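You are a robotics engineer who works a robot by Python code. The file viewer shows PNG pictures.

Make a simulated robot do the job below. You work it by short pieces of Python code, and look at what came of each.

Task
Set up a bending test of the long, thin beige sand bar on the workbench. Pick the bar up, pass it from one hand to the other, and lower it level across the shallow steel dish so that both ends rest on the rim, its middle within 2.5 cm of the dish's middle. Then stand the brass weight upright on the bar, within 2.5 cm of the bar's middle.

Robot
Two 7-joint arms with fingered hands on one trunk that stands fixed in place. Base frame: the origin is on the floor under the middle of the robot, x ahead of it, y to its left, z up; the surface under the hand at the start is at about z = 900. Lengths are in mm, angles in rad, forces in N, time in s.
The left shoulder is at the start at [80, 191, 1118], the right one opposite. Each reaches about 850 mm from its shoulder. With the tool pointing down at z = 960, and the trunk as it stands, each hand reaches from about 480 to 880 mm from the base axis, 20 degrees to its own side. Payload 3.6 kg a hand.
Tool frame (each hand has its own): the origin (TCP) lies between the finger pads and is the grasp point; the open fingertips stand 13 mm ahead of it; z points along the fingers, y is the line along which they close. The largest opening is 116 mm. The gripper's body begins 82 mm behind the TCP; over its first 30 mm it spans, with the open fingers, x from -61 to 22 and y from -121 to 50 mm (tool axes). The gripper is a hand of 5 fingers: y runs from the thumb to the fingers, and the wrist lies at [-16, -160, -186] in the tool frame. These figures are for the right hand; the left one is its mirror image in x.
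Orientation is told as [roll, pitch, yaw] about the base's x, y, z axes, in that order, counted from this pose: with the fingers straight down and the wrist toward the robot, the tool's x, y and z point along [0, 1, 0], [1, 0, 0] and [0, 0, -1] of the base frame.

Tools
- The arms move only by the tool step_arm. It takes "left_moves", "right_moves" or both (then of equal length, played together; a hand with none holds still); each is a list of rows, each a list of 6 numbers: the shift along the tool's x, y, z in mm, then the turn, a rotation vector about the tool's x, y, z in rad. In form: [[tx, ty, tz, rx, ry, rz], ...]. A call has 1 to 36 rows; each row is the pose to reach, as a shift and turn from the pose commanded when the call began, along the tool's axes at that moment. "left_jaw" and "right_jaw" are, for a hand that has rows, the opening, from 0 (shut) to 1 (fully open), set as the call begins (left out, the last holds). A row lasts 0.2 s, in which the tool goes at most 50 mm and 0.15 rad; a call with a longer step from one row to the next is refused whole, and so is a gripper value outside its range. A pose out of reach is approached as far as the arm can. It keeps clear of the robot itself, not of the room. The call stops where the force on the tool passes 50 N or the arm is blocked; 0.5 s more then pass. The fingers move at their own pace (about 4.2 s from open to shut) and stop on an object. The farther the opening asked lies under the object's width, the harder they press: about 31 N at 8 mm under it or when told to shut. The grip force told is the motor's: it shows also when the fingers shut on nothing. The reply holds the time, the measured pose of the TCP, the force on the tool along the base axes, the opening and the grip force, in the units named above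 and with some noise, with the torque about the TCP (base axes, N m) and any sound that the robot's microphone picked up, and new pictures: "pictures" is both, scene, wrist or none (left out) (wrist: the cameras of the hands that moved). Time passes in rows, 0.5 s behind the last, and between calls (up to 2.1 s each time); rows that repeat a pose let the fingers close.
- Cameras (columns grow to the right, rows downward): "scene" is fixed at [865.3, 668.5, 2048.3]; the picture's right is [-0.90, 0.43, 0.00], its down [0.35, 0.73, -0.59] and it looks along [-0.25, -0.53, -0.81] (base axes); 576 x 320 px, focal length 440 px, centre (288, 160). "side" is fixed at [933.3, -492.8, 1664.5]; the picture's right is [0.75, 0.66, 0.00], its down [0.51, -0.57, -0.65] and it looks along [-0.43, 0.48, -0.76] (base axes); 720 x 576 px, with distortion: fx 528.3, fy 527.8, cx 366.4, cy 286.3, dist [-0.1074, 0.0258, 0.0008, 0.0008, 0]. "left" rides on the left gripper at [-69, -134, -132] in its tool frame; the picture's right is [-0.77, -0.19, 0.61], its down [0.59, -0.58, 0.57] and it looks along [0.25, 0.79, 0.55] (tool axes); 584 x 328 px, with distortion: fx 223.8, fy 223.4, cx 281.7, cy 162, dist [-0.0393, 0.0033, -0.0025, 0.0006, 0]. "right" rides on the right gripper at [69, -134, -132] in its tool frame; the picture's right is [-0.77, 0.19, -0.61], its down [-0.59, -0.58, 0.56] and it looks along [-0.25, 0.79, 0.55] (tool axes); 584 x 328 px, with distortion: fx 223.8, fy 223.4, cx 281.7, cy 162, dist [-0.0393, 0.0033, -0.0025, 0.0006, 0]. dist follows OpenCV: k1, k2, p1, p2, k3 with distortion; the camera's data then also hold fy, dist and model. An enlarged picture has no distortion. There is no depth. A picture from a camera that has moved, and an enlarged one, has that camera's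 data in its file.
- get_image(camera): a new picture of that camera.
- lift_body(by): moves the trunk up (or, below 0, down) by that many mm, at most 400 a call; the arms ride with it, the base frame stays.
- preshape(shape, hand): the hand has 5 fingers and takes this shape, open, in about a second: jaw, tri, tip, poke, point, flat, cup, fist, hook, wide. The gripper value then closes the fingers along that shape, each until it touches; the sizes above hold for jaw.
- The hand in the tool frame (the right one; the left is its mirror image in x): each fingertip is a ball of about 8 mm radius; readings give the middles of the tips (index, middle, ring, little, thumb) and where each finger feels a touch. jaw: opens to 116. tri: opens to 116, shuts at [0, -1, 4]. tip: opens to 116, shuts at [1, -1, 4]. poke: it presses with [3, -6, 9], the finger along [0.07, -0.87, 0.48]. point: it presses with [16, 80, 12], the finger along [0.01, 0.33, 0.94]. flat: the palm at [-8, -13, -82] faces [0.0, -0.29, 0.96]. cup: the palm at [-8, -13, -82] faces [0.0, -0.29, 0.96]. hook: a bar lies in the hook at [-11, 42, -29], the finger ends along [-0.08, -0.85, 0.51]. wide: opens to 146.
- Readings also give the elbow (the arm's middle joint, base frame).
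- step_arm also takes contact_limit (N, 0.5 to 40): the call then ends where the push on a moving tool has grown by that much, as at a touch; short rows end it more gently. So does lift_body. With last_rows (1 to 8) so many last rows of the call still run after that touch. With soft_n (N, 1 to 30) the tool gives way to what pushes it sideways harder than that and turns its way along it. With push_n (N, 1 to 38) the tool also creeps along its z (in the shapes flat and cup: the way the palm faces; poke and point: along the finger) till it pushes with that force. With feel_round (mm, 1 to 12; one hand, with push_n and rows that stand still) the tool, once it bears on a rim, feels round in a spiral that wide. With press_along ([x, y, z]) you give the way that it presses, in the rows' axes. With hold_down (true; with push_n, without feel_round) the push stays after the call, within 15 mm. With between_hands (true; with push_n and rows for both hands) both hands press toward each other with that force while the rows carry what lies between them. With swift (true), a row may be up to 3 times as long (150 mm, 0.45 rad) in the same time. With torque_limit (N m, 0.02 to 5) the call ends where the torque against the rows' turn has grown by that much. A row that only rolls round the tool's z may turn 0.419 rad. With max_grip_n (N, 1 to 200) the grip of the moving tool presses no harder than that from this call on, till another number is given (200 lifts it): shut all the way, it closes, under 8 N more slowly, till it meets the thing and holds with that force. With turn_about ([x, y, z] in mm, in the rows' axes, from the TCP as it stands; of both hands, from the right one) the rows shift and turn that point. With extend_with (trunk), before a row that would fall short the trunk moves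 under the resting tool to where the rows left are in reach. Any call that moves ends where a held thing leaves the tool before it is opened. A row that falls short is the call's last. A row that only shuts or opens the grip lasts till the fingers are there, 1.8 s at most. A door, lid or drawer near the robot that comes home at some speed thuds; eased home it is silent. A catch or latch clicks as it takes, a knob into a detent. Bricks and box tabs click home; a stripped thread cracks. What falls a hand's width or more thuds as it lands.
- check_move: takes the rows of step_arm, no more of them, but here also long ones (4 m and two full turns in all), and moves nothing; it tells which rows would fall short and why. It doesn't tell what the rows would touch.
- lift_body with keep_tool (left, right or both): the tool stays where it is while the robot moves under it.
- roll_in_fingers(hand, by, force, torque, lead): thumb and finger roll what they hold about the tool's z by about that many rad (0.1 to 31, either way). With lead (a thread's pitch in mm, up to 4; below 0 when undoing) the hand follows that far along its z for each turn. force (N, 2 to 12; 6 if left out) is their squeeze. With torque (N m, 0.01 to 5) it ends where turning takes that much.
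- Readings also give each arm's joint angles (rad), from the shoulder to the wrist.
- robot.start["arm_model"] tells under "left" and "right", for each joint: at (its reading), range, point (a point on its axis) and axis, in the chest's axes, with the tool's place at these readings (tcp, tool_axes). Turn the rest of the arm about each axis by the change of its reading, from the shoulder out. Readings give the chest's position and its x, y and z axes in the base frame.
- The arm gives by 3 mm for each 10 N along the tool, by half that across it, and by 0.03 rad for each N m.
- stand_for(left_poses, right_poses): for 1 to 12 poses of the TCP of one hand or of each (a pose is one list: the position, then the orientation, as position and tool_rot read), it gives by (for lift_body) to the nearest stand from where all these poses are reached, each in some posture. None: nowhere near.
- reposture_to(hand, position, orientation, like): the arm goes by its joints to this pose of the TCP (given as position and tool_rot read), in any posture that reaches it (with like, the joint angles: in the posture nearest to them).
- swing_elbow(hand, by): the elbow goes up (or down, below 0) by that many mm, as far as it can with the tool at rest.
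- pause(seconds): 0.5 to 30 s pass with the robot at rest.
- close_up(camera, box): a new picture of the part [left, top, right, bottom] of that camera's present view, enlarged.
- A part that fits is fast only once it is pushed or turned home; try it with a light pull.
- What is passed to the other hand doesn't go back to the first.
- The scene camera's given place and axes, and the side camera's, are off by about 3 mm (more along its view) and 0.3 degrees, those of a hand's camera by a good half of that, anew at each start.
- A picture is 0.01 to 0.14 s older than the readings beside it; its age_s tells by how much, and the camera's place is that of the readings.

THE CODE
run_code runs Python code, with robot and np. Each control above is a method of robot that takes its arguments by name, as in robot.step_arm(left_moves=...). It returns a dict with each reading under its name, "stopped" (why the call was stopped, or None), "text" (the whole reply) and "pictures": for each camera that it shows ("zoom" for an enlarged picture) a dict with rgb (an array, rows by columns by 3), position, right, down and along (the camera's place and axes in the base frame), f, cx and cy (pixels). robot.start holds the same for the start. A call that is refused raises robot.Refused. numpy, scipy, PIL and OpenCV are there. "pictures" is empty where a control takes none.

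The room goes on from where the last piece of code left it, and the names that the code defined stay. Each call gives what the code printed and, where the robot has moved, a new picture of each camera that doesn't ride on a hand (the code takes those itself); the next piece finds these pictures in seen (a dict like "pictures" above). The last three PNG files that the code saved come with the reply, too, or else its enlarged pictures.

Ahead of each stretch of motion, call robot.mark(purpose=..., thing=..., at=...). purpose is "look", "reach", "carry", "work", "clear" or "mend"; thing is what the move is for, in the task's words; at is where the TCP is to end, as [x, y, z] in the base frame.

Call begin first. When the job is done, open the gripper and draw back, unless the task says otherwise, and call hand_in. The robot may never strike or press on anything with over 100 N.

Request:
begin()

```text
The code runs in /workdir/runs/start0.
clock: 0.0
left_position: [490.5, 336.6, 1139.6]
left_tool_rot: [0.001, 0.002, 0.0]
left_wrist_force: [0.1, -1.0, -0.1]
left_moment: [0.0, 0.0, 0.04]
left_finger_gap: 115.9
left_grip_force: 0.1
left_shape: jaw
left_fingertips: [[-8.7, 65.7, 4.9], [10.2, 65.5, 4.7], [27.8, 65.5, -0.1], [44.0, 66.8, -20.1], [-0.1, -67.1, 3.9]]
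left_joint angles: [0.794, 1.335, 0.321, 2.046, 1.285, -1.813, 0.559]
left_elbow: [207.6, 476.6, 1096.8]
right_position: [504.1, -123.4, 1178.4]
right_tool_rot: [0.0, -0.002, 0.0]
right_wrist_force: [-0.1, -0.4, 0.8]
right_moment: [0.01, -0.02, 0.01]
right_finger_gap: 116.1
right_grip_force: 0.1
right_shape: jaw
right_fingertips: [[8.3, 66.3, 4.8], [-10.2, 66.1, 5.3], [-28.3, 66.1, 0.2], [-44.5, 66.0, -20.2], [0.5, -66.9, 4.1]]
right_joint angles: [1.607, 1.045, -0.45, 2.1, 1.213, -2.011, 1.131]
right_elbow: [335.3, -368.2, 1185.5]
trunk travel left (down, up): [-310.0, 452.0]
chest position: [46.6, 0.1, 1118.0]
chest axes: [[0.9886, 0.0004, -0.1507], [-0.0004, 1.0, -0.0001], [0.1507, 0.0002, 0.9886]]
at 0 s; pictures: scene, side
```

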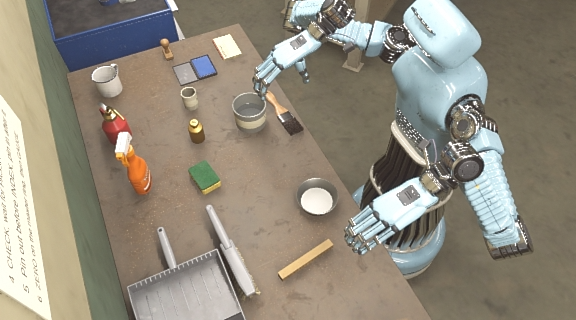

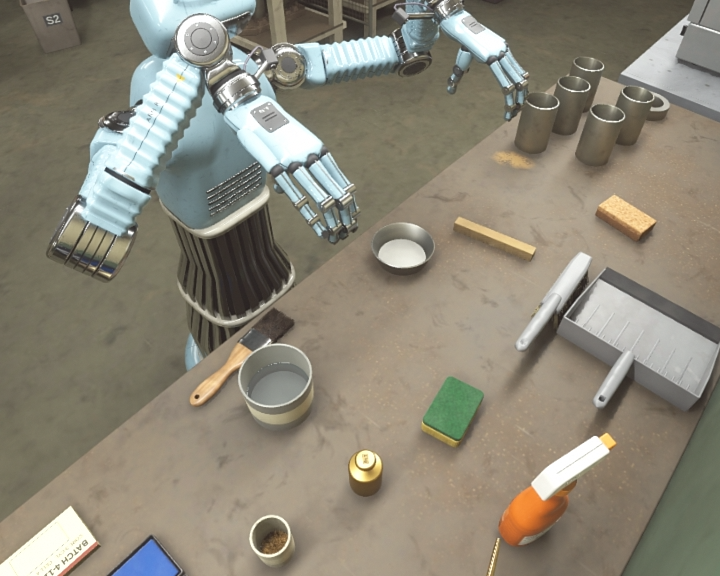

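```python
import numpy as np, cv2
from PIL import Image
print(robot.start.keys())
print(robot.start['arm_model'])
for k,v in robot.start['pictures'].items():
    print(k,{a:(b if a!='rgb' else b.shape) for a,b in v.items()})
def save(p,name):
    Image.fromarray(p['rgb']).save(name)
z1=robot.close_up(camera='side',box=[440,190,560,286])['pictures']['zoom']
z2=robot.close_up(camera='side',box=[350,205,460,293])['pictures']['zoom']
z3=robot.close_up(camera='side',box=[310,425,420,513])['pictures']['zoom']
for z in (z1,z2,z3): print({a:(b if a!='rgb' else b.shape) for a,b in z.items()})
save(z1,'a.png');save(z2,'b.png');save(z3,'c.png')
```

```text
dict_keys(['stopped', 'text', 'clock', 'left_position', 'left_tool_rot', 'left_wrist_force', 'left_moment', 'left_finger_gap', 'left_grip_force', 'left_shape', 'left_fingertips', 'left_joint angles', 'left_elbow', 'right_position', 'right_tool_rot', 'right_wrist_force', 'right_moment', 'right_finger_gap', 'right_grip_force', 'right_shape', 'right_fingertips', 'right_joint angles', 'right_elbow', 'trunk travel left (down, up)', 'chest position', 'chest axes', 'pictures', 'arm_model'])
{'left': {'at': [0.7943, 1.33448, 0.32166, 2.04605, 1.28509, -1.81322, 0.5592], 'range': [[-1.15192, 2.96706], [-0.40143, 2.56563], [-2.56563, 2.56563], [0.03491, 2.51327], [-2.86234, 2.86234], [-2.00713, 2.00713], [-3.00197, 3.00197]], 'point': [[19.6, 124.4, 0.1], [33.9, 190.7, 5.9], [68.0, 277.4, -2.4], [161.4, 476.9, 4.0], [200.3, 452.1, 89.0], [249.6, 351.3, 249.4], [295.6, 351.3, 219.2]], 'axis': [[0.0001, -0.9553, -0.2957], [0.7006, -0.2109, 0.6817], [-0.3645, -0.9271, 0.0878], [0.8035, -0.3607, -0.4736], [-0.2518, 0.515, -0.8194], [-0.2912, -0.8477, -0.4433], [-0.8355, -0.0003, 0.5495]], 'slides': [False, False, False, False, False, False, False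], 'tcp': [436.0, 335.2, 89.4], 'tool_axes': [[-0.0004, 1.0, 0.0001], [0.9886, 0.0004, 0.1508], [0.1508, 0.0001, -0.9886]]}, 'right': {'at': [1.60762, 1.04528, -0.45047, 2.09946, 1.21248, -2.00992, 1.13097], 'range': [[-1.15192, 2.96706], [-0.40143, 2.56563], [-2.56563, 2.56563], [0.03491, 2.51327], [-2.86234, 2.86234], [-2.00713, 2.00713], [-3.00197, 3.00197]], 'point': [[19.6, -124.7, 0.1], [39.7, -186.6, 20.0], [108.4, -246.5, 41.2], [276.4, -369.5, 113.2], [285.5, -301.7, 181.5], [257.2, -141.3, 290.3], [303.1, -141.3, 260.1]], 'axis': [[-0.0001, -0.9554, 0.2954], [0.0372, -0.2952, -0.9547], [0.7343, -0.6399, 0.2265], [-0.6263, -0.5102, 0.5894], [-0.1444, 0.819, 0.5554], [0.4978, -0.425, 0.756], [0.8354, 0.0008, -0.5496]], 'slides': [False, False, False, False, False, False, False], 'tcp': [443.5, -124.9, 130.2], 'tool_axes': [[-0.0011, 1.0, -0.0003], [0.9886, 0.0012, 0.1506], [0.1506, -0.0001, -0.9886]]}}
scene {'position': array([ 865.3,  668.5, 2048.3]), 'right': array([-0.9035,  0.4285,  0.    ]), 'down': array([ 0.3468,  0.7313, -0.5873]), 'along': array([-0.2516, -0.5306, -0.8094]), 'f': 439.6, 'cx': 288.0, 'cy': 160.0, 'age_s': 0.086, 'rgb': (320, 576, 3)}
right {'position': array([ 369.3,  -56.7, 1311.4]), 'right': array([ 0.1893, -0.7679,  0.612 ]), 'down': array([-0.5751, -0.5919, -0.5648]), 'along': array([ 0.796 , -0.2451, -0.5535]), 'f': 223.8, 'cx': 281.7, 'cy': 162.0, 'fy': 223.4, 'dist': array([-0.0393,  0.0033, -0.0025,  0.0006,  0.    ]), 'model': 'radial', 'age_s': 0.109, 'rgb': (328, 584, 3)}
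left {'position': array([ 356.3,  266. , 1272.7]), 'right': array([-0.1861, -0.7692, -0.6114]), 'down': array([-0.5765,  0.5893, -0.566 ]), 'along': array([ 0.7956,  0.2471, -0.5531]), 'f': 223.8, 'cx': 281.7, 'cy': 162.0, 'fy': 223.4, 'dist': array([-0.0393,  0.0033, -0.0025,  0.0006,  0.    ]), 'model': 'radial', 'age_s': 0.09, 'rgb': (328, 584, 3)}
side {'position': array([ 933.3, -492.8, 1664.5]), 'right': array([0.7488, 0.6628, 0.    ]), 'down': array([ 0.5052, -0.5707, -0.6474]), 'along': array([-0.4291,  0.4848, -0.7622]), 'f': 528.3, 'cx': 366.4, 'cy': 286.3, 'fy': 527.8, 'dist': array([-0.1074,  0.0258,  0.0008,  0.0008,  0.    ]), 'model': 'radial', 'age_s': 0.088, 'rgb': (576, 720, 3)}
{'position': array([ 933.3, -492.8, 1664.5]), 'right': array([0.7488, 0.6628, 0.    ]), 'down': array([ 0.5052, -0.5707, -0.6474]), 'along': array([-0.4291,  0.4848, -0.7622]), 'f': 3085.0, 'cx': -430.4, 'cy': 576.8, 'age_s': 0.088, 'rgb': (579, 720, 3)}
{'position': array([ 933.3, -492.8, 1664.5]), 'right': array([0.7488, 0.6628, 0.    ]), 'down': array([ 0.5052, -0.5707, -0.6474]), 'along': array([-0.4291,  0.4848, -0.7622]), 'f': 3439.6, 'cx': 106.9, 'cy': 533.7, 'age_s': 0.088, 'rgb': (579, 720, 3)}
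{'position': array([ 933.3, -492.8, 1664.5]), 'right': array([0.7488, 0.6628, 0.    ]), 'down': array([ 0.5052, -0.5707, -0.6474]), 'along': array([-0.4291,  0.4848, -0.7622]), 'f': 3328.6, 'cx': 369.7, 'cy': -880.6, 'age_s': 0.088, 'rgb': (579, 720, 3)}
at 0 s; pictures: a.png, b.png, c.png
```

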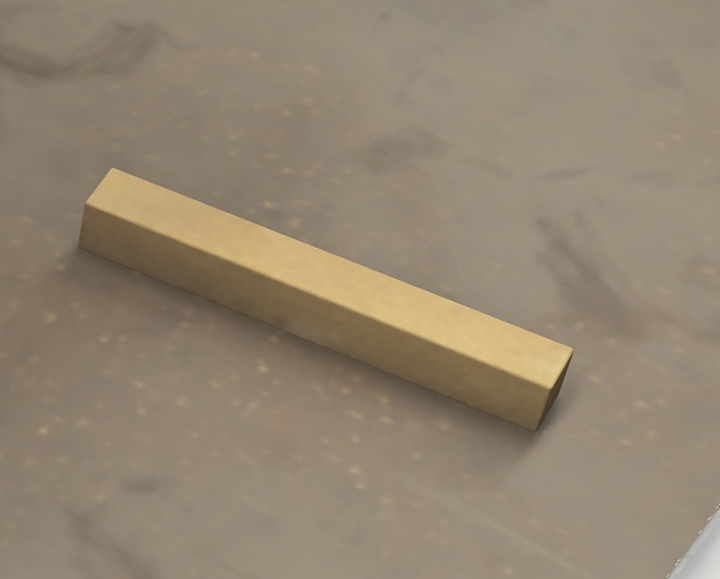

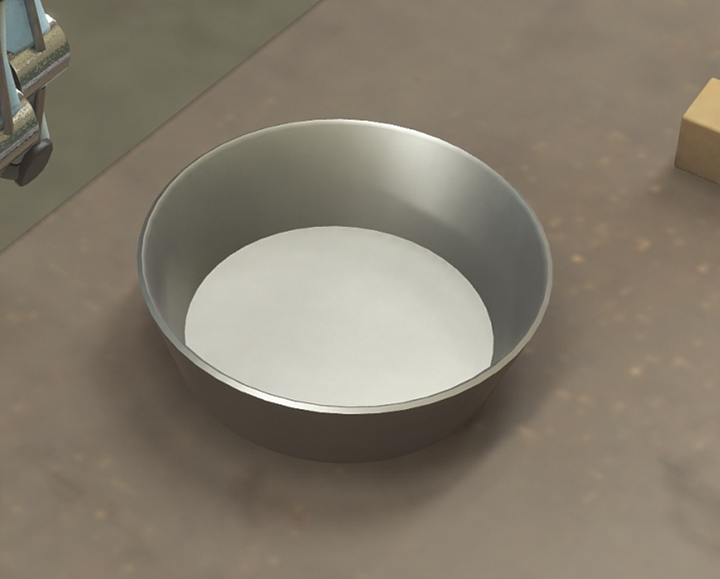

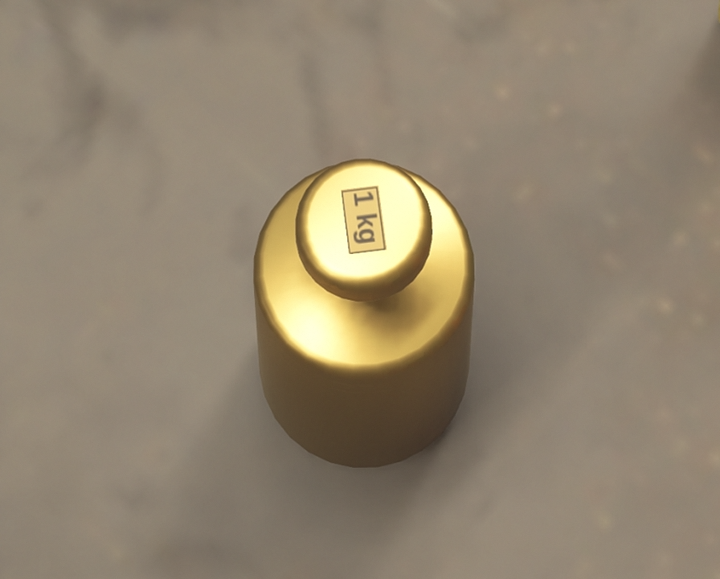

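```python
s1=robot.close_up(camera='scene',box=[260,225,356,295])['pictures']['zoom']
s2=robot.close_up(camera='scene',box=[270,162,366,232])['pictures']['zoom']
s3=robot.close_up(camera='scene',box=[150,98,246,168])['pictures']['zoom']
for z in (s1,s2,s3): print({a:(b if a!='rgb' else b.shape) for a,b in z.items()})
save(s1,'a.png');save(s2,'b.png');save(s3,'c.png')
```

```text
{'position': array([ 865.3,  668.5, 2048.3]), 'right': array([-0.9035,  0.4285,  0.    ]), 'down': array([ 0.3468,  0.7313, -0.5873]), 'along': array([-0.2516, -0.5306, -0.8094]), 'f': 2009.6, 'cx': 196.6, 'cy': -297.1, 'age_s': 0.086, 'rgb': (320, 576, 3)}
{'position': array([ 865.3,  668.5, 2048.3]), 'right': array([-0.9035,  0.4285,  0.    ]), 'down': array([ 0.3468,  0.7313, -0.5873]), 'along': array([-0.2516, -0.5306, -0.8094]), 'f': 2009.6, 'cx': 150.9, 'cy': -9.1, 'age_s': 0.086, 'rgb': (320, 576, 3)}
{'position': array([ 865.3,  668.5, 2048.3]), 'right': array([-0.9035,  0.4285,  0.    ]), 'down': array([ 0.3468,  0.7313, -0.5873]), 'along': array([-0.2516, -0.5306, -0.8094]), 'f': 2009.6, 'cx': 699.4, 'cy': 283.4, 'age_s': 0.086, 'rgb': (320, 576, 3)}
at 0 s; pictures: a.png, b.png, c.png
```

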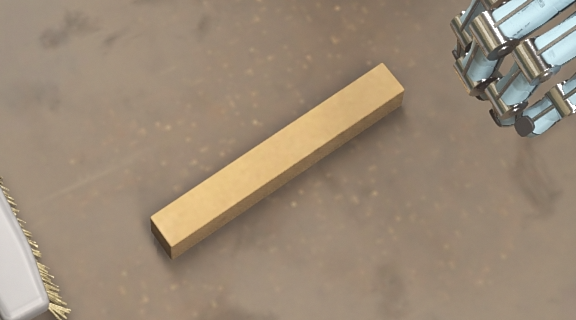

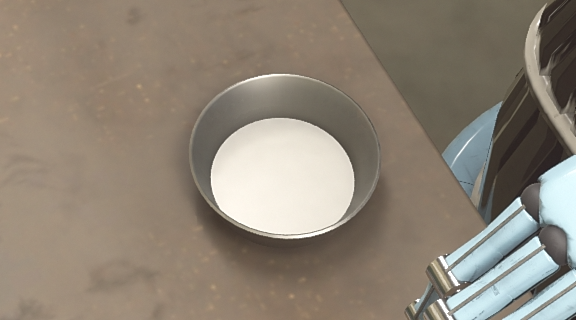

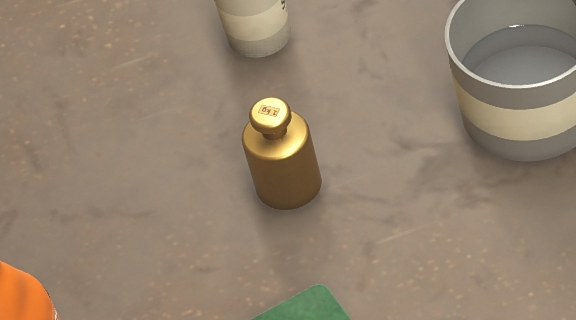

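```python
for n,k in (('a.png','left'),('b.png','right')):
    Image.fromarray(robot.start['pictures'][k]['rgb']).resize((1168,656),Image.LANCZOS).save(n)
Image.fromarray(robot.start['pictures']['scene']['rgb']).resize((1152,640),Image.LANCZOS).save('c.png')
```

```text
at 0 s; pictures: a.png, b.png, c.png
```

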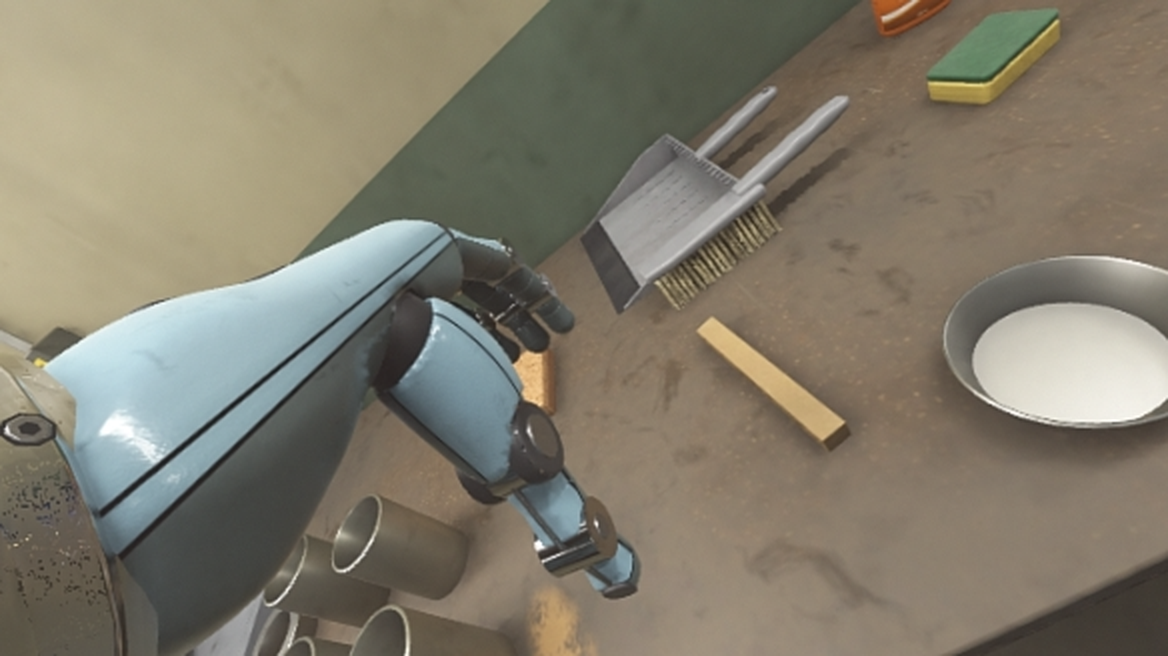

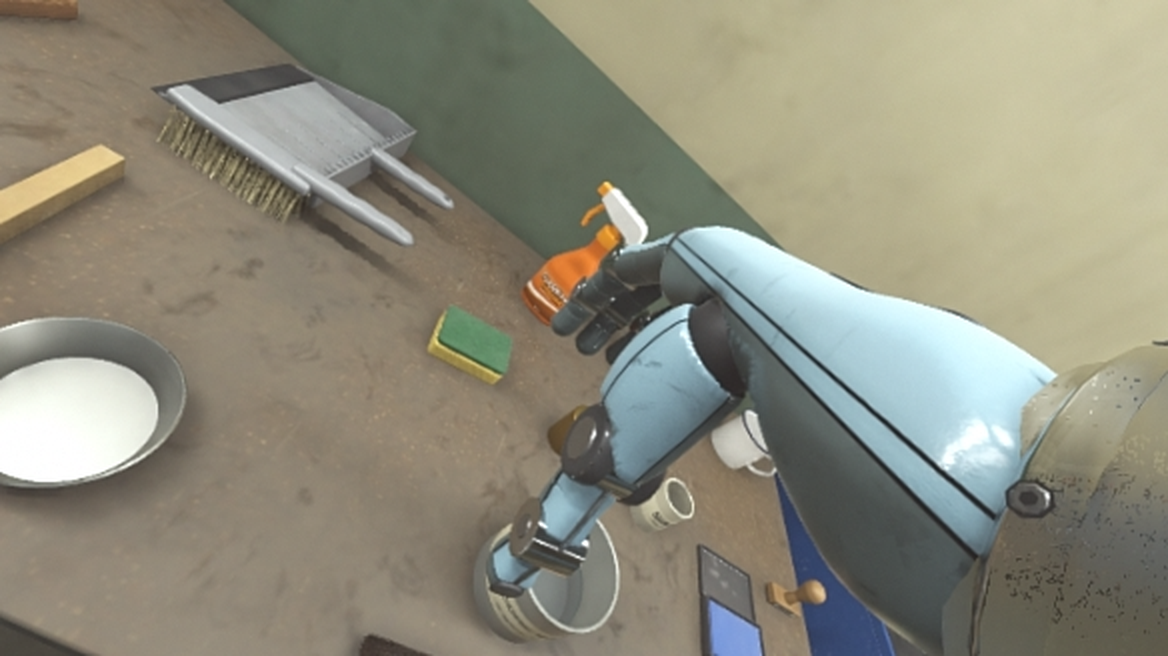

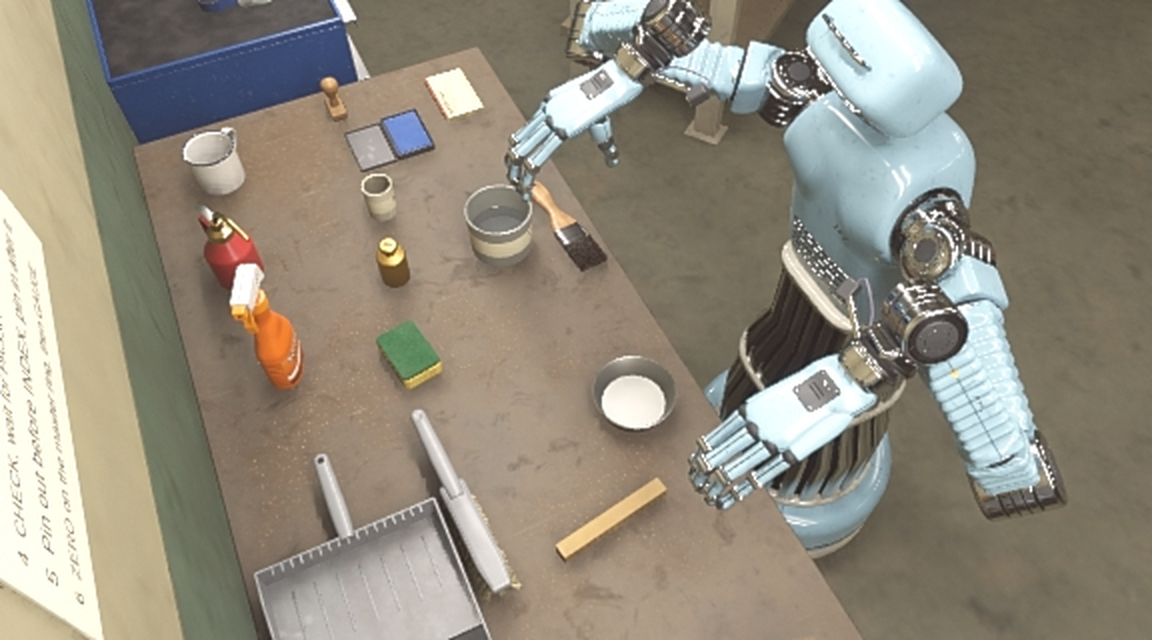

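```python
np.set_printoptions(precision=3,suppress=True,linewidth=150)
def ray(p,u,v):
    fy=p.get('fy',p['f'])
    if 'dist' in p:
        K=np.array([[p['f'],0,p['cx']],[0,fy,p['cy']],[0,0,1]])
        x,y=cv2.undistortPoints(np.array([[[u,v]]],float),K,np.array(p['dist']))[0,0]
    else: x,y=(u-p['cx'])/p['f'],(v-p['cy'])/fy
    d=np.array(p['along'])+x*np.array(p['right'])+y*np.array(p['down'])
    return np.array(p['position'],float),d/np.linalg.norm(d)
def proj(p,X):
    X=np.atleast_2d(X)-p['position']
    z=X@p['along'];x=X@p['right']/z;y=X@p['down']/z
    if 'dist' in p:
        k1,k2,p1,p2,k3=p['dist'];r2=x*x+y*y;c=1+k1*r2+k2*r2*r2
        x,y=x*c+2*p1*x*y+p2*(r2+2*x*x),y*c+p1*(r2+2*y*y)+2*p2*x*y
    return np.stack([p['f']*x+p['cx'],p.get('fy',p['f'])*y+p['cy']],1)
def tri(*obs):
    A=np.zeros((3,3));b=np.zeros(3);rs=[ray(*o) for o in obs]
    for o,d in rs:
        M=np.eye(3)-np.outer(d,d);A+=M;b+=M@o
    X=np.linalg.solve(A,b)
    return X,[round(float(np.linalg.norm(np.cross(X-o,d))),1) for o,d in rs]
def onz(p,u,v,z):
    o,d=ray(p,u,v);return o+d*(z-o[2])/d[2]
print('near +y',tri((z1,112,168),(s1,404,90)))
print('near -y',tri((z1,86,204),(s1,382,62)))
print('far +y',tri((z1,573,349),(s1,171,247)))
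print('far -y',tri((z1,550,390),(s1,151,218)))
print('weight top',tri((z3,363,219),(s3,269,111)))
L0=robot.close_up(camera='left',box=[335,145,445,235])['pictures']['zoom']
L1=robot.close_up(camera='left',box=[460,115,584,225])['pictures']['zoom']
R1=robot.close_up(camera='right',box=[0,60,130,255])['pictures']['zoom']
save(L0,'a.png');save(L1,'b.png');save(R1,'c.png')
```

```text
near +y (array([530.407, 248.627, 924.344]), [3.7, 3.7])
near -y (array([534.121, 226.859, 924.723]), [4.2, 4.2])
far +y (array([698.97 , 276.743, 924.362]), [3.3, 3.3])
far -y (array([702.303, 255.665, 923.475]), [3.6, 3.6])
weight top (array([ 746.278, -288.275,  986.922]), [3.8, 3.8])
at 0 s; pictures: a.png, b.png, c.png
```

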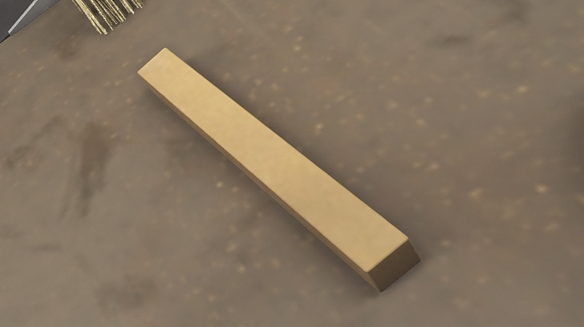

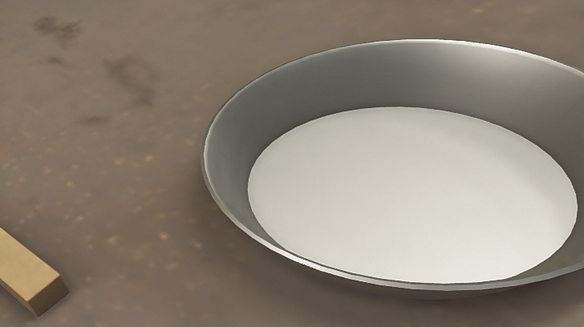

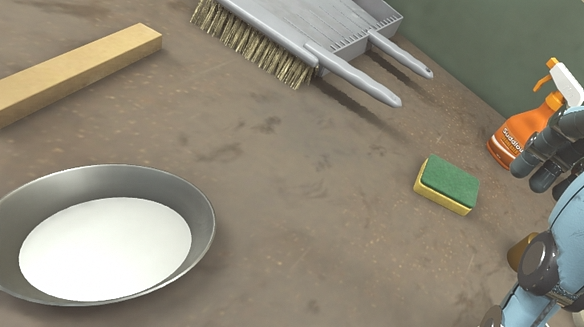

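```python
R2=robot.close_up(camera='right',box=[0,65,80,125])['pictures']['zoom']
R3=robot.close_up(camera='right',box=[0,150,105,252])['pictures']['zoom']
R4=robot.close_up(camera='right',box=[205,145,315,240])['pictures']['zoom']
for n,k in (('a.png',R2),('b.png',R3),('c.png',R4)):
    Image.fromarray(k['rgb']).resize((1168,654),Image.LANCZOS).save(n)
print(R2['rgb'].shape)
```

```text
(327, 584, 3)
at 0 s; pictures: a.png, b.png, c.png
```

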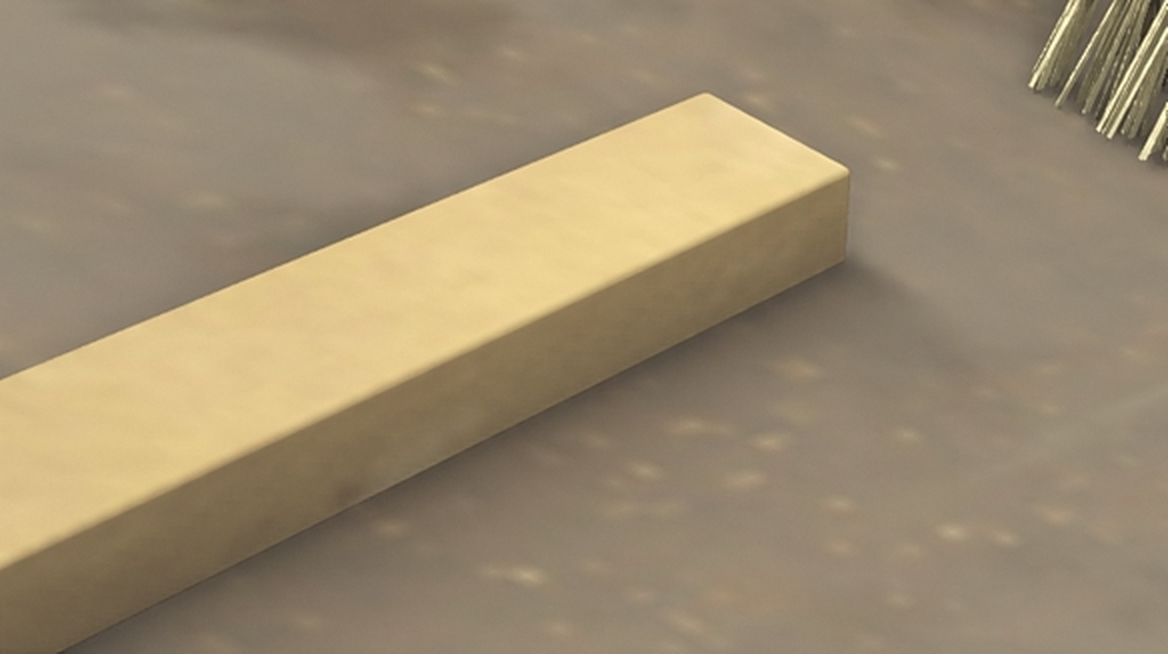

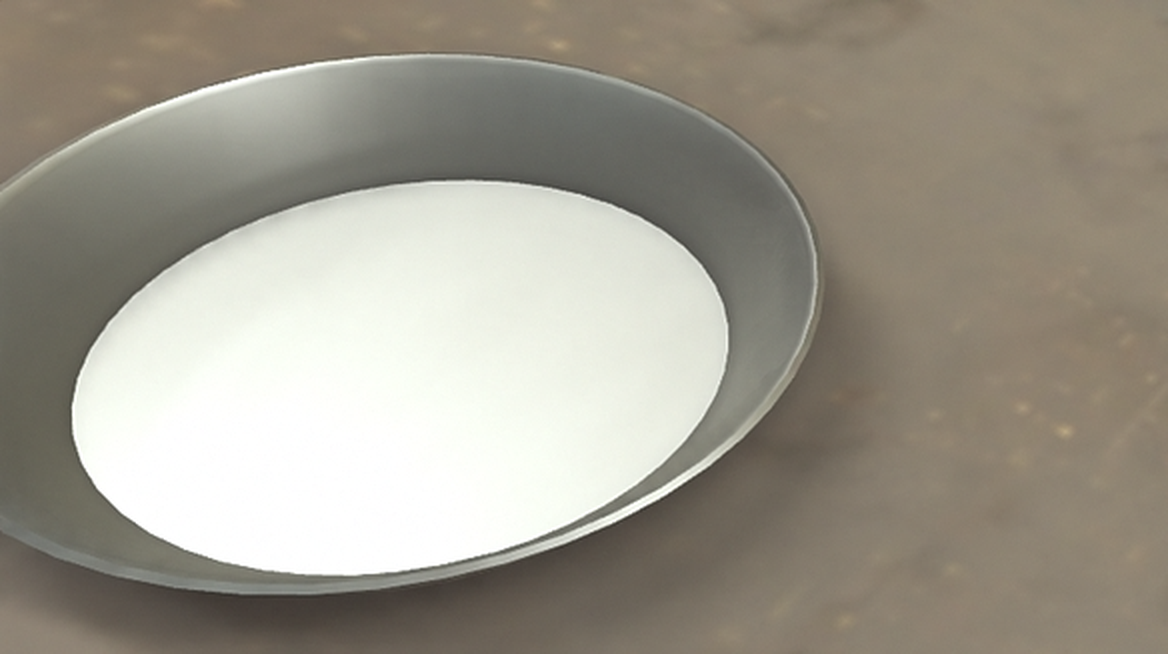

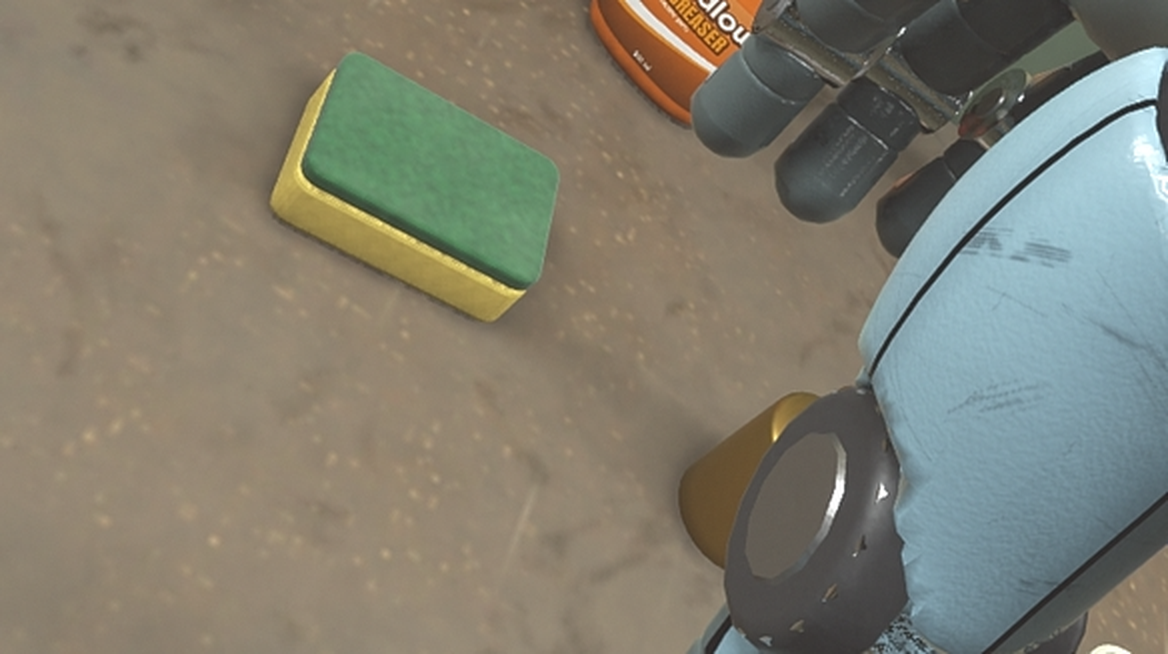

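```python
from scipy.optimize import least_squares
from scipy.spatial.transform import Rotation as Rot
def corr(p,c):
    # c: 6 numbers in camera axes
    q=dict(p);B=np.stack([p['right'],p['down'],p['along']],1)
    q['position']=p['position']+B@c[:3]
    B2=B@Rot.from_rotvec(c[3:]).as_matrix()
    q['right'],q['down'],q['along']=B2.T
    return q
cams=['side','scene','left','right']
# bar corners: (along sign, side sign, top?)
barobs=[('side',z1,(-1,1,1),(112,167.5)),('side',z1,(-1,-1,1),(85.5,204)),('side',z1,(1,1,1),(574,349)),('side',z1,(1,-1,1),(550,390)),('side',z1,(-1,-1,0),(78.5,246)),('side',z1,(1,-1,0),(537,431)),
('scene',s1,(-1,-1,1),(382,62)),('scene',s1,(-1,1,1),(404.5,90)),('scene',s1,(1,-1,1),(150.5,218)),('scene',s1,(1,1,1),(171,247)),('scene',s1,(1,1,0),(172,260)),('scene',s1,(-1,1,0),(403,104)),
('left',L0,(1,1,1),(137.5,72)),('left',L0,(1,-1,1),(165,46.5)),('left',L0,(-1,1,1),(367,273)),('left',L0,(-1,-1,1),(408,238)),('left',L0,(-1,1,0),(380,292)),('left',L0,(-1,-1,0),(420.5,261)),
('right',R2,(1,1,1),(353,46)),('right',R2,(1,-1,1),(425,85.5)),('right',R2,(1,-1,0),(423,130))]
rimobs=[('side',z2,[(138,262),(345,119),(553,270),(345,413),(200,158),(480,160),(200,369),(500,367)]),
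('scene',s2,[(189.5,152),(280,73.5),(381,160),(290,238.5)]),
('left',L1,[(201,160),(420,39),(430,290),(300,61),(560,60)]),
('right',R3,[(411,136),(220,26),(140,297),(50,64),(350,235)])]
def barpt(b,s):
    cx,cy,a,Lb,W,H,z0=b
    u=np.array([np.cos(a),np.sin(a),0]);v=np.array([-np.sin(a),np.cos(a),0])
    return np.array([cx,cy,z0+H*s[2]])+u*s[0]*Lb/2+v*s[1]*W/2
def res(x):
    C={k:x[6*i:6*i+6] for i,k in enumerate(cams)}
    b=x[24:31];d=x[31:35];w=x[35:38]
    r=[]
    for k in cams:
        s=1 if k in('side','scene') else .6
        r+=list(C[k][:3]/(np.array([2.5,2.5,4])*s))+list(C[k][3:]/(0.004*s))
    for k,p,s,uv in barobs: r+=list((proj(corr(p,C[k]),barpt(b,s))[0]-uv)/1.0)
    for k,p,pts in rimobs:
        for uv in pts:
            X=onz(corr(p,C[k]),*uv,d[2]);r.append((np.linalg.norm(X[:2]-d[:2])-d[3])/0.6)
    r+=list(proj(corr(z3,C['side']),w)[0]-(363,219.5))+list(proj(corr(s3,C['scene']),w)[0]-(269,111))
    r.append((b[6]-900)/3)
    return np.array(r)
x0=np.r_[np.zeros(24),616,252,.16,172,22.4,22.4,900,470,70,940,65,746,-288,987]
sol=least_squares(res,x0,x_scale='jac');x=sol.x
cov=np.linalg.inv(sol.jac.T@sol.jac);sd=np.sqrt(np.diag(cov))
CC={k:x[6*i:6*i+6] for i,k in enumerate(cams)}
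print(CC);print('bar',x[24:31],sd[24:31]);print('dish',x[31:35],sd[31:35]);print('w',x[35:],sd[35:]);print(sol.fun)
bar=x[24:31].copy();dish=x[31:35].copy();wt=x[35:38].copy()
```

```text
{'side': array([-1.485, -0.433, -2.202, -0.   , -0.001,  0.001]), 'scene': array([-0.554,  0.847, -0.063, -0.003, -0.002,  0.002]), 'left': array([ 1.279,  0.336,  1.138, -0.002, -0.   , -0.002]), 'right': array([-0.183, -1.12 , -1.524,  0.   , -0.   ,  0.002])}
bar [617.679 253.559   0.166 171.573  21.858  20.676 900.811] [1.472 1.293 0.002 0.5   0.209 0.315 1.668]
dish [502.54   97.288 934.718  61.775] [1.384 1.202 1.589 0.209]
w [ 747.409 -288.66   982.345] [1.639 1.591 2.035]
[-0.594 -0.173 -0.551 -0.006 -0.237  0.34  -0.222  0.339 -0.016 -0.87  -0.556  0.418  0.853  0.224  0.474 -0.631 -0.165 -0.668 -0.122 -0.747 -0.635
  0.149 -0.095  0.72   0.424  0.334  0.093 -0.61  -0.029  0.37   0.974 -0.924 -0.174  0.092 -0.717  0.39   0.524  0.905  0.234 -0.029 -0.259 -0.744
  0.439  0.047 -0.104 -0.092 -0.999  0.372 -0.527  0.021  0.212  0.598 -0.513 -0.31   0.737  0.478  0.226  0.803  0.643 -1.1   -0.016  0.683  0.347
  0.163 -0.177 -0.963 -0.309  0.666  0.997 -0.363 -0.519  0.046  0.687 -0.45  -0.016  0.005 -0.331  0.433  0.501  0.419 -0.257 -2.081  1.219 -0.017
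  0.346 -0.103 -0.82  -0.052 -0.076 -0.052 -0.253  0.174  0.27 ]
at 0 s; pictures: none, as the robot has not moved
```

```python
def circ(c,r,n=90):
    t=np.linspace(0,2*np.pi,n);return np.stack([c[0]+r*np.cos(t),c[1]+r*np.sin(t),0*t+c[2]],1)
def draw(p,curves,name,sc=1):
    im=cv2.resize(np.ascontiguousarray(p['rgb']),None,fx=sc,fy=sc,interpolation=cv2.INTER_CUBIC)
    for c in curves:
        uv=(proj(p,c)+.5)*sc-.5
        cv2.polylines(im,[np.round(uv*16).astype(np.int32)],False,(255,0,0),1,cv2.LINE_AA,4)
    Image.fromarray(im).save(name)
prof=[(901,24),(960,24),(976,14),(982.3,12)]
cs=[circ([wt[0],wt[1],z],r) for z,r in prof]
draw(corr(z3,CC['side']),cs,'a.png',1.5);draw(corr(s3,CC['scene']),cs,'b.png',2.5)
S=corr(robot.start['pictures']['side'],CC['side']);SC=corr(robot.start['pictures']['scene'],CC['scene'])
print('can rim',tri((S,276,375),(SC,249.5,105)), onz(S,238,375,985),onz(S,314,375,985))
print('cup rim',tri((S,270,535),(SC,189,92)))
print('sponge',tri((S,453,406),(SC,204,174)))
print('spray top',tri((S,608,441),(SC,120,156)), onz(S,528,525,905))
print('brush handle',tri((S,521,346),(SC,209,208)),'brush head',tri((S,584,256),(SC,250,292)))
for uv in [(531,143),(594,156),(565,126),(628,136)]: print('cyl',onz(S,*uv,900))
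print('brick',onz(S,626,213,925))
print('edge',onz(S,0,520,900),onz(S,350,243,900),onz(S,500,125,900))
```

```text
can rim (array([ 560.045, -280.154,  982.827]), [1.2, 1.2]) [ 519.991 -318.991  985.   ] [ 604.913 -242.958  985.   ]
cup rim (array([ 718.771, -440.489,  965.56 ]), [1.3, 1.3])
sponge (array([ 779.096, -121.28 ,  932.306]), [0.1, 0.1])
spray top (array([ 975.109, -138.282, 1118.834]), [0.8, 0.8]) [ 962.422 -189.484  905.   ]
brush handle (array([806.874,  19.085, 967.281]), [0.1, 0.1]) brush head (array([792.041, 285.493, 955.411]), [1.6, 1.6])
cyl [497.299 624.89  900.   ]
cyl [642.884 685.675 900.   ]
cyl [525.403 758.666 900.   ]
cyl [671.89  834.973 900.   ]
brick [796.082 501.02  925.   ]
edge [ 395.757 -696.14   900.   ] [398.352  57.283 900.   ] [394.893 641.838 900.   ]
at 0 s; pictures: a.png, b.png
```

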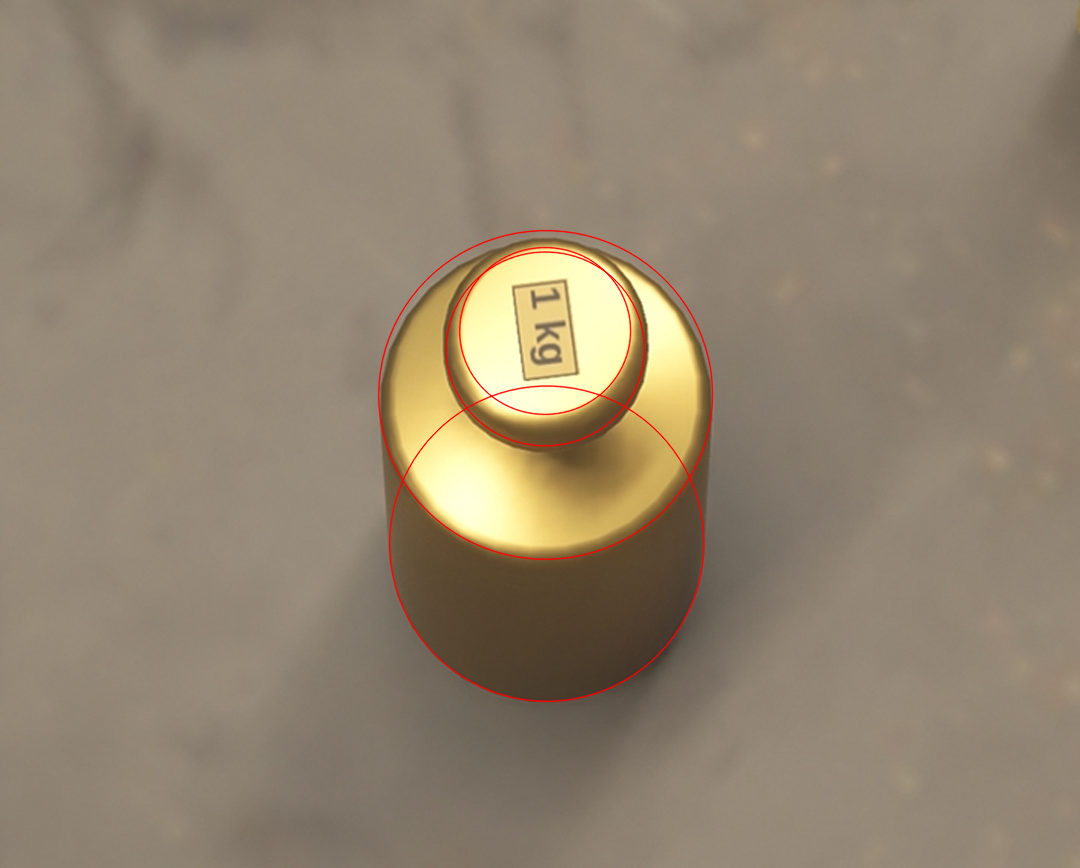

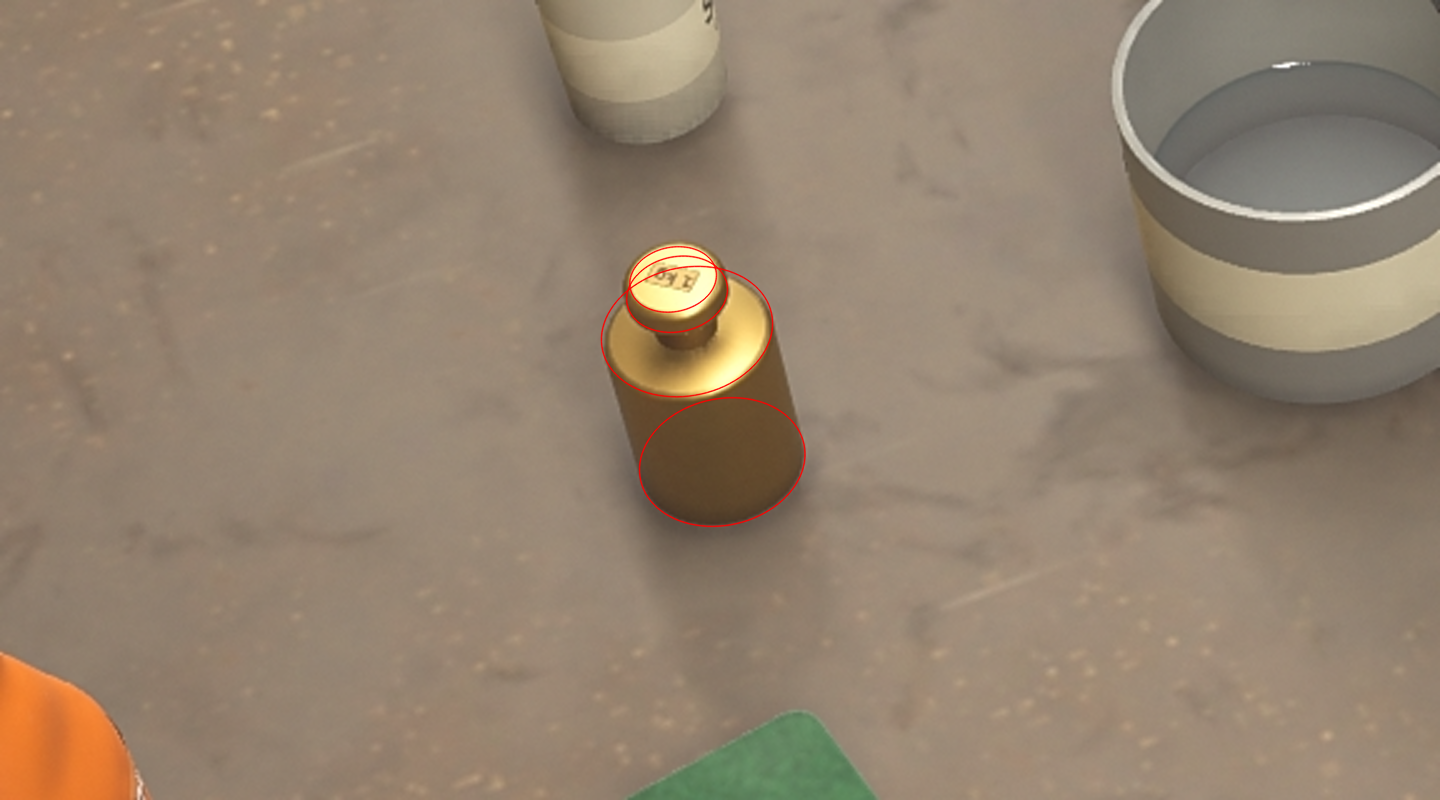

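```python
h1=robot.close_up(camera='side',box=[190,30,400,250])['pictures']['zoom']
h2=robot.close_up(camera='scene',box=[335,125,495,260])['pictures']['zoom']
h3=robot.close_up(camera='side',box=[385,0,545,128])['pictures']['zoom']
save(h1,'a.png');Image.fromarray(h2['rgb']).resize((1152,640),Image.LANCZOS).save('b.png');save(h3,'c.png')
print(h1['f'],h2['f'],h3['f'])
print(proj(corr(h1,CC['side']),robot.start['pictures']['right']['position']),2*proj(corr(h2,CC['scene']),robot.start['pictures']['left']['position']),proj(corr(h3,CC['side']),robot.start['pictures']['left']['position']))
```

```text
1326.1 1042.0 2190.1
[[306.5   112.523]] [[598.046 122.842]] [[108.212 117.217]]
at 0 s; pictures: a.png, b.png, c.png
```

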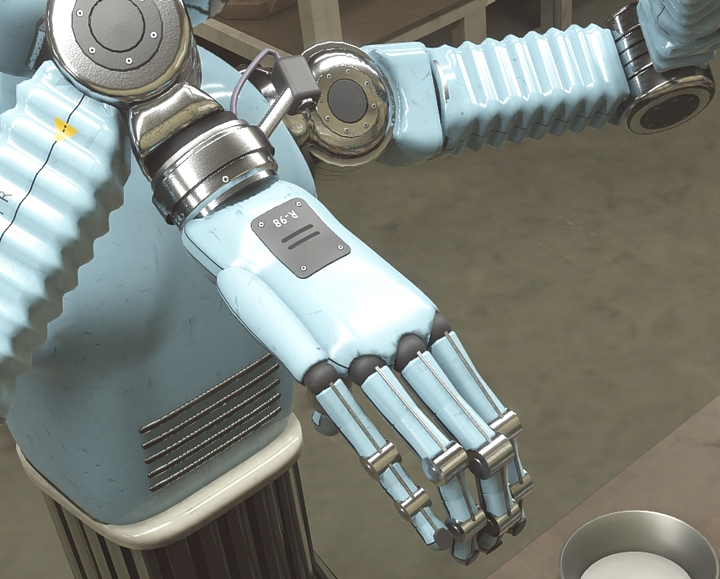

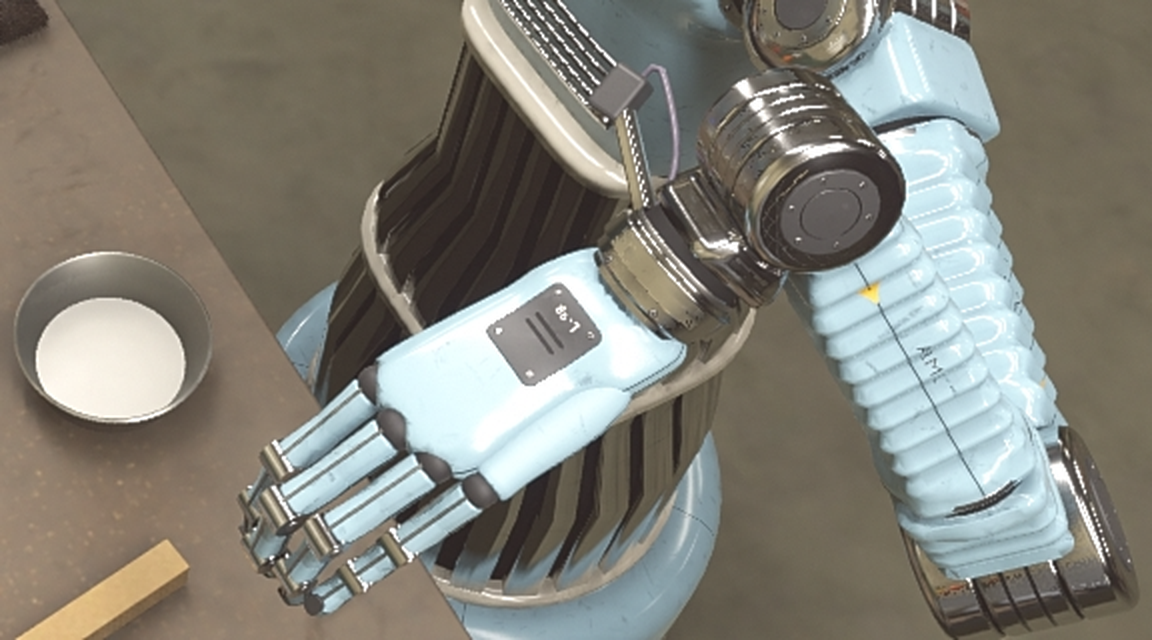

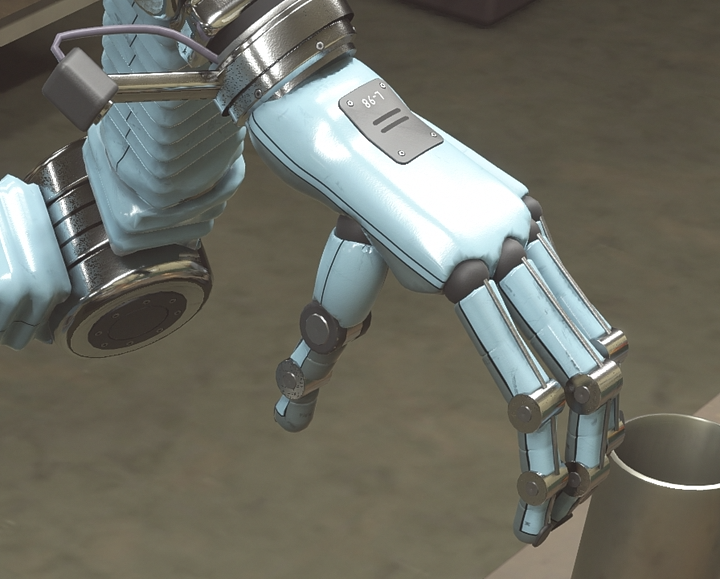

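```python
R0=np.array([[0,1,0],[1,0,0],[0,0,-1.]]).T
def RM(rpy): return Rot.from_euler('xyz',rpy).as_matrix()@R0
def rpy(R): return Rot.from_matrix(R@R0.T).as_euler('xyz')
def ori(h,yaw,lean=0,pitch=0):
    # lean>0: wrist leans to the little finger's side; pitch>0: fingers point forward
    s=1 if h=='right' else -1
    return RM([s*lean,-pitch,yaw])
AM=robot.start['arm_model'];last=robot.start
def fk(h,q,st=None,allp=False):
    st=st or last
    m=AM[h];R=np.eye(3);t=np.zeros(3);P=[]
    for i in range(7):
        p=np.array(m['point'][i]);P.append(R@p+t)
        Ri=Rot.from_rotvec(np.array(m['axis'][i])*(q[i]-m['at'][i])).as_matrix()
        t=t+R@(p-Ri@p);R=R@Ri
    C=np.array(st['chest axes']).T;c=np.array(st['chest position'])
    out=(C@(R@m['tcp']+t)+c,C@R@np.array(m['tool_axes']).T)
    return out+([C@p+c for p in P],) if allp else out
def ik(h,p,R,q0=None):
    rg=np.array(AM[h]['range']);q0=np.array(last[h+'_joint angles'] if q0 is None else q0)
    q0=np.clip(q0,rg[:,0]+.01,rg[:,1]-.01);mid=rg.mean(1);hw=(rg[:,1]-rg[:,0])/2
    def f(q):
        a,B=fk(h,q)
        return np.r_[a-p,200*Rot.from_matrix(B@R.T).as_rotvec(),1.0*((q-mid)/hw)**3,.2*(q-q0)]
    s=least_squares(f,q0,bounds=(rg[:,0],rg[:,1]),max_nfev=60)
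    return s.x,np.linalg.norm(s.fun[:6]),fk(h,s.x,allp=True)[2][3]
print(fk('left',last['left_joint angles']))
print(ori('right',0,.3)@[0,0,-100],ori('left',0,.3)@[0,0,-100],ori('left',0,0,.3)@[0,0,100])
cmd={h:(np.array(last[h+'_position']),RM(last[h+'_tool_rot'])) for h in('left','right')}
def rel(h,p,R):
    p0,Q=cmd[h];return list(Q.T@(np.array(p)-p0))+list(Rot.from_matrix(Q.T@R).as_rotvec())
ub=np.array([np.cos(bar[2]),np.sin(bar[2]),0]);bc=np.array([bar[0],bar[1],bar[6]+bar[5]/2])
for off in(45,-45):
  for lean in(0,.17,.3):
    p=bc+off*ub+[0,0,5];R=ori('left',bar[2]-np.pi/2,lean)
    print(off,lean,ik('left',p,R));print('   ',robot.check_move(left_moves=[rel('left',p+[0,0,70],R),rel('left',p,R)])['text'])
```

```text
(array([ 490.985,  335.603, 1140.446]), array([[-0.001,  1.   , -0.   ],
       [ 1.   ,  0.001,  0.001],
       [ 0.001, -0.   , -1.   ]]))
[  0.    -29.552  95.534] [ 0.    29.552 95.534] [ 29.552   0.    -95.534]
45 0 (array([ 1.477,  0.774, -0.798,  0.194,  2.   , -1.651, -1.668]), np.float64(5.012534701468611), array([ 377.257,  307.598, 1115.832]))
    left hand would fall short: row 1, 2 (row 1: the arm is stretched; short by 7.0 mm and 0.035 rad; the last pose is in reach with the trunk moved by -50.0 mm; with extend_with the robot looks for a place from which the rows are in reach)
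left fingertips at the last pose, as now bent (base frame): [[664.0, 193.0, 912.0], [683.0, 196.0, 912.0], [701.0, 199.0, 917.0], [716.0, 202.0, 937.0], [651.0, 326.0, 913.0]]
45 0.17 (array([ 1.482,  0.77 , -0.834,  0.193,  2.02 , -1.682, -1.552]), np.float64(24.82112240397852), array([ 378.075,  305.648, 1115.942]))
    left hand would fall short: row 1, 2 (row 1: the arm is stretched; short by 27.0 mm and 0.157 rad; the last pose is in reach with the trunk moved by -150.0 mm; with extend_with the robot looks for a place from which the rows are in reach)
left fingertips at the last pose, as now bent (base frame): [[663.0, 193.0, 914.0], [682.0, 196.0, 911.0], [700.0, 199.0, 913.0], [719.0, 202.0, 930.0], [650.0, 326.0, 913.0]]
45 0.3 (array([ 1.491,  0.775, -0.977,  0.193,  2.157, -1.696, -1.47 ]), np.float64(39.977490610084004), array([ 378.278,  305.072, 1115.042]))
    left hand would fall short: row 1, 2 (row 1: the arm is stretched; short by 40.0 mm and 0.227 rad; no clear posture reaches the last pose from here; with extend_with the robot looks for a place from which the rows are in reach)
left fingertips at the last pose, as now bent (base frame): [[663.0, 193.0, 915.0], [681.0, 196.0, 910.0], [699.0, 199.0, 909.0], [720.0, 202.0, 924.0], [650.0, 325.0, 913.0]]
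-45 0 (array([ 0.957,  1.068, -0.411,  1.213,  1.949, -1.507, -1.181]), np.float64(0.0033184301397587313), array([ 279.575,  422.23 , 1044.747]))
    every row is in reach
left fingertips at the last pose, as now bent (base frame): [[575.0, 178.0, 912.0], [594.0, 181.0, 912.0], [612.0, 184.0, 917.0], [627.0, 187.0, 937.0], [562.0, 311.0, 913.0]]
-45 0.17 (array([ 1.094,  1.021, -0.543,  0.991,  2.015, -1.627, -1.169]), np.float64(0.004865856184701507), array([ 306.724,  401.861, 1060.199]))
    every row is in reach
left fingertips at the last pose, as now bent (base frame): [[575.0, 178.0, 914.0], [593.0, 181.0, 911.0], [611.0, 184.0, 912.0], [630.0, 187.0, 930.0], [561.0, 311.0, 913.0]]
-45 0.3 (array([ 1.201,  0.956, -0.634,  0.774,  2.045, -1.737, -1.18 ]), np.float64(0.007671404516627654), array([ 329.886,  378.535, 1071.319]))
    every row is in reach
left fingertips at the last pose, as now bent (base frame): [[574.0, 178.0, 915.0], [592.0, 181.0, 909.0], [611.0, 184.0, 909.0], [631.0, 188.0, 923.0], [561.0, 311.0, 913.0]]
at 0 s; pictures: scene, side
```

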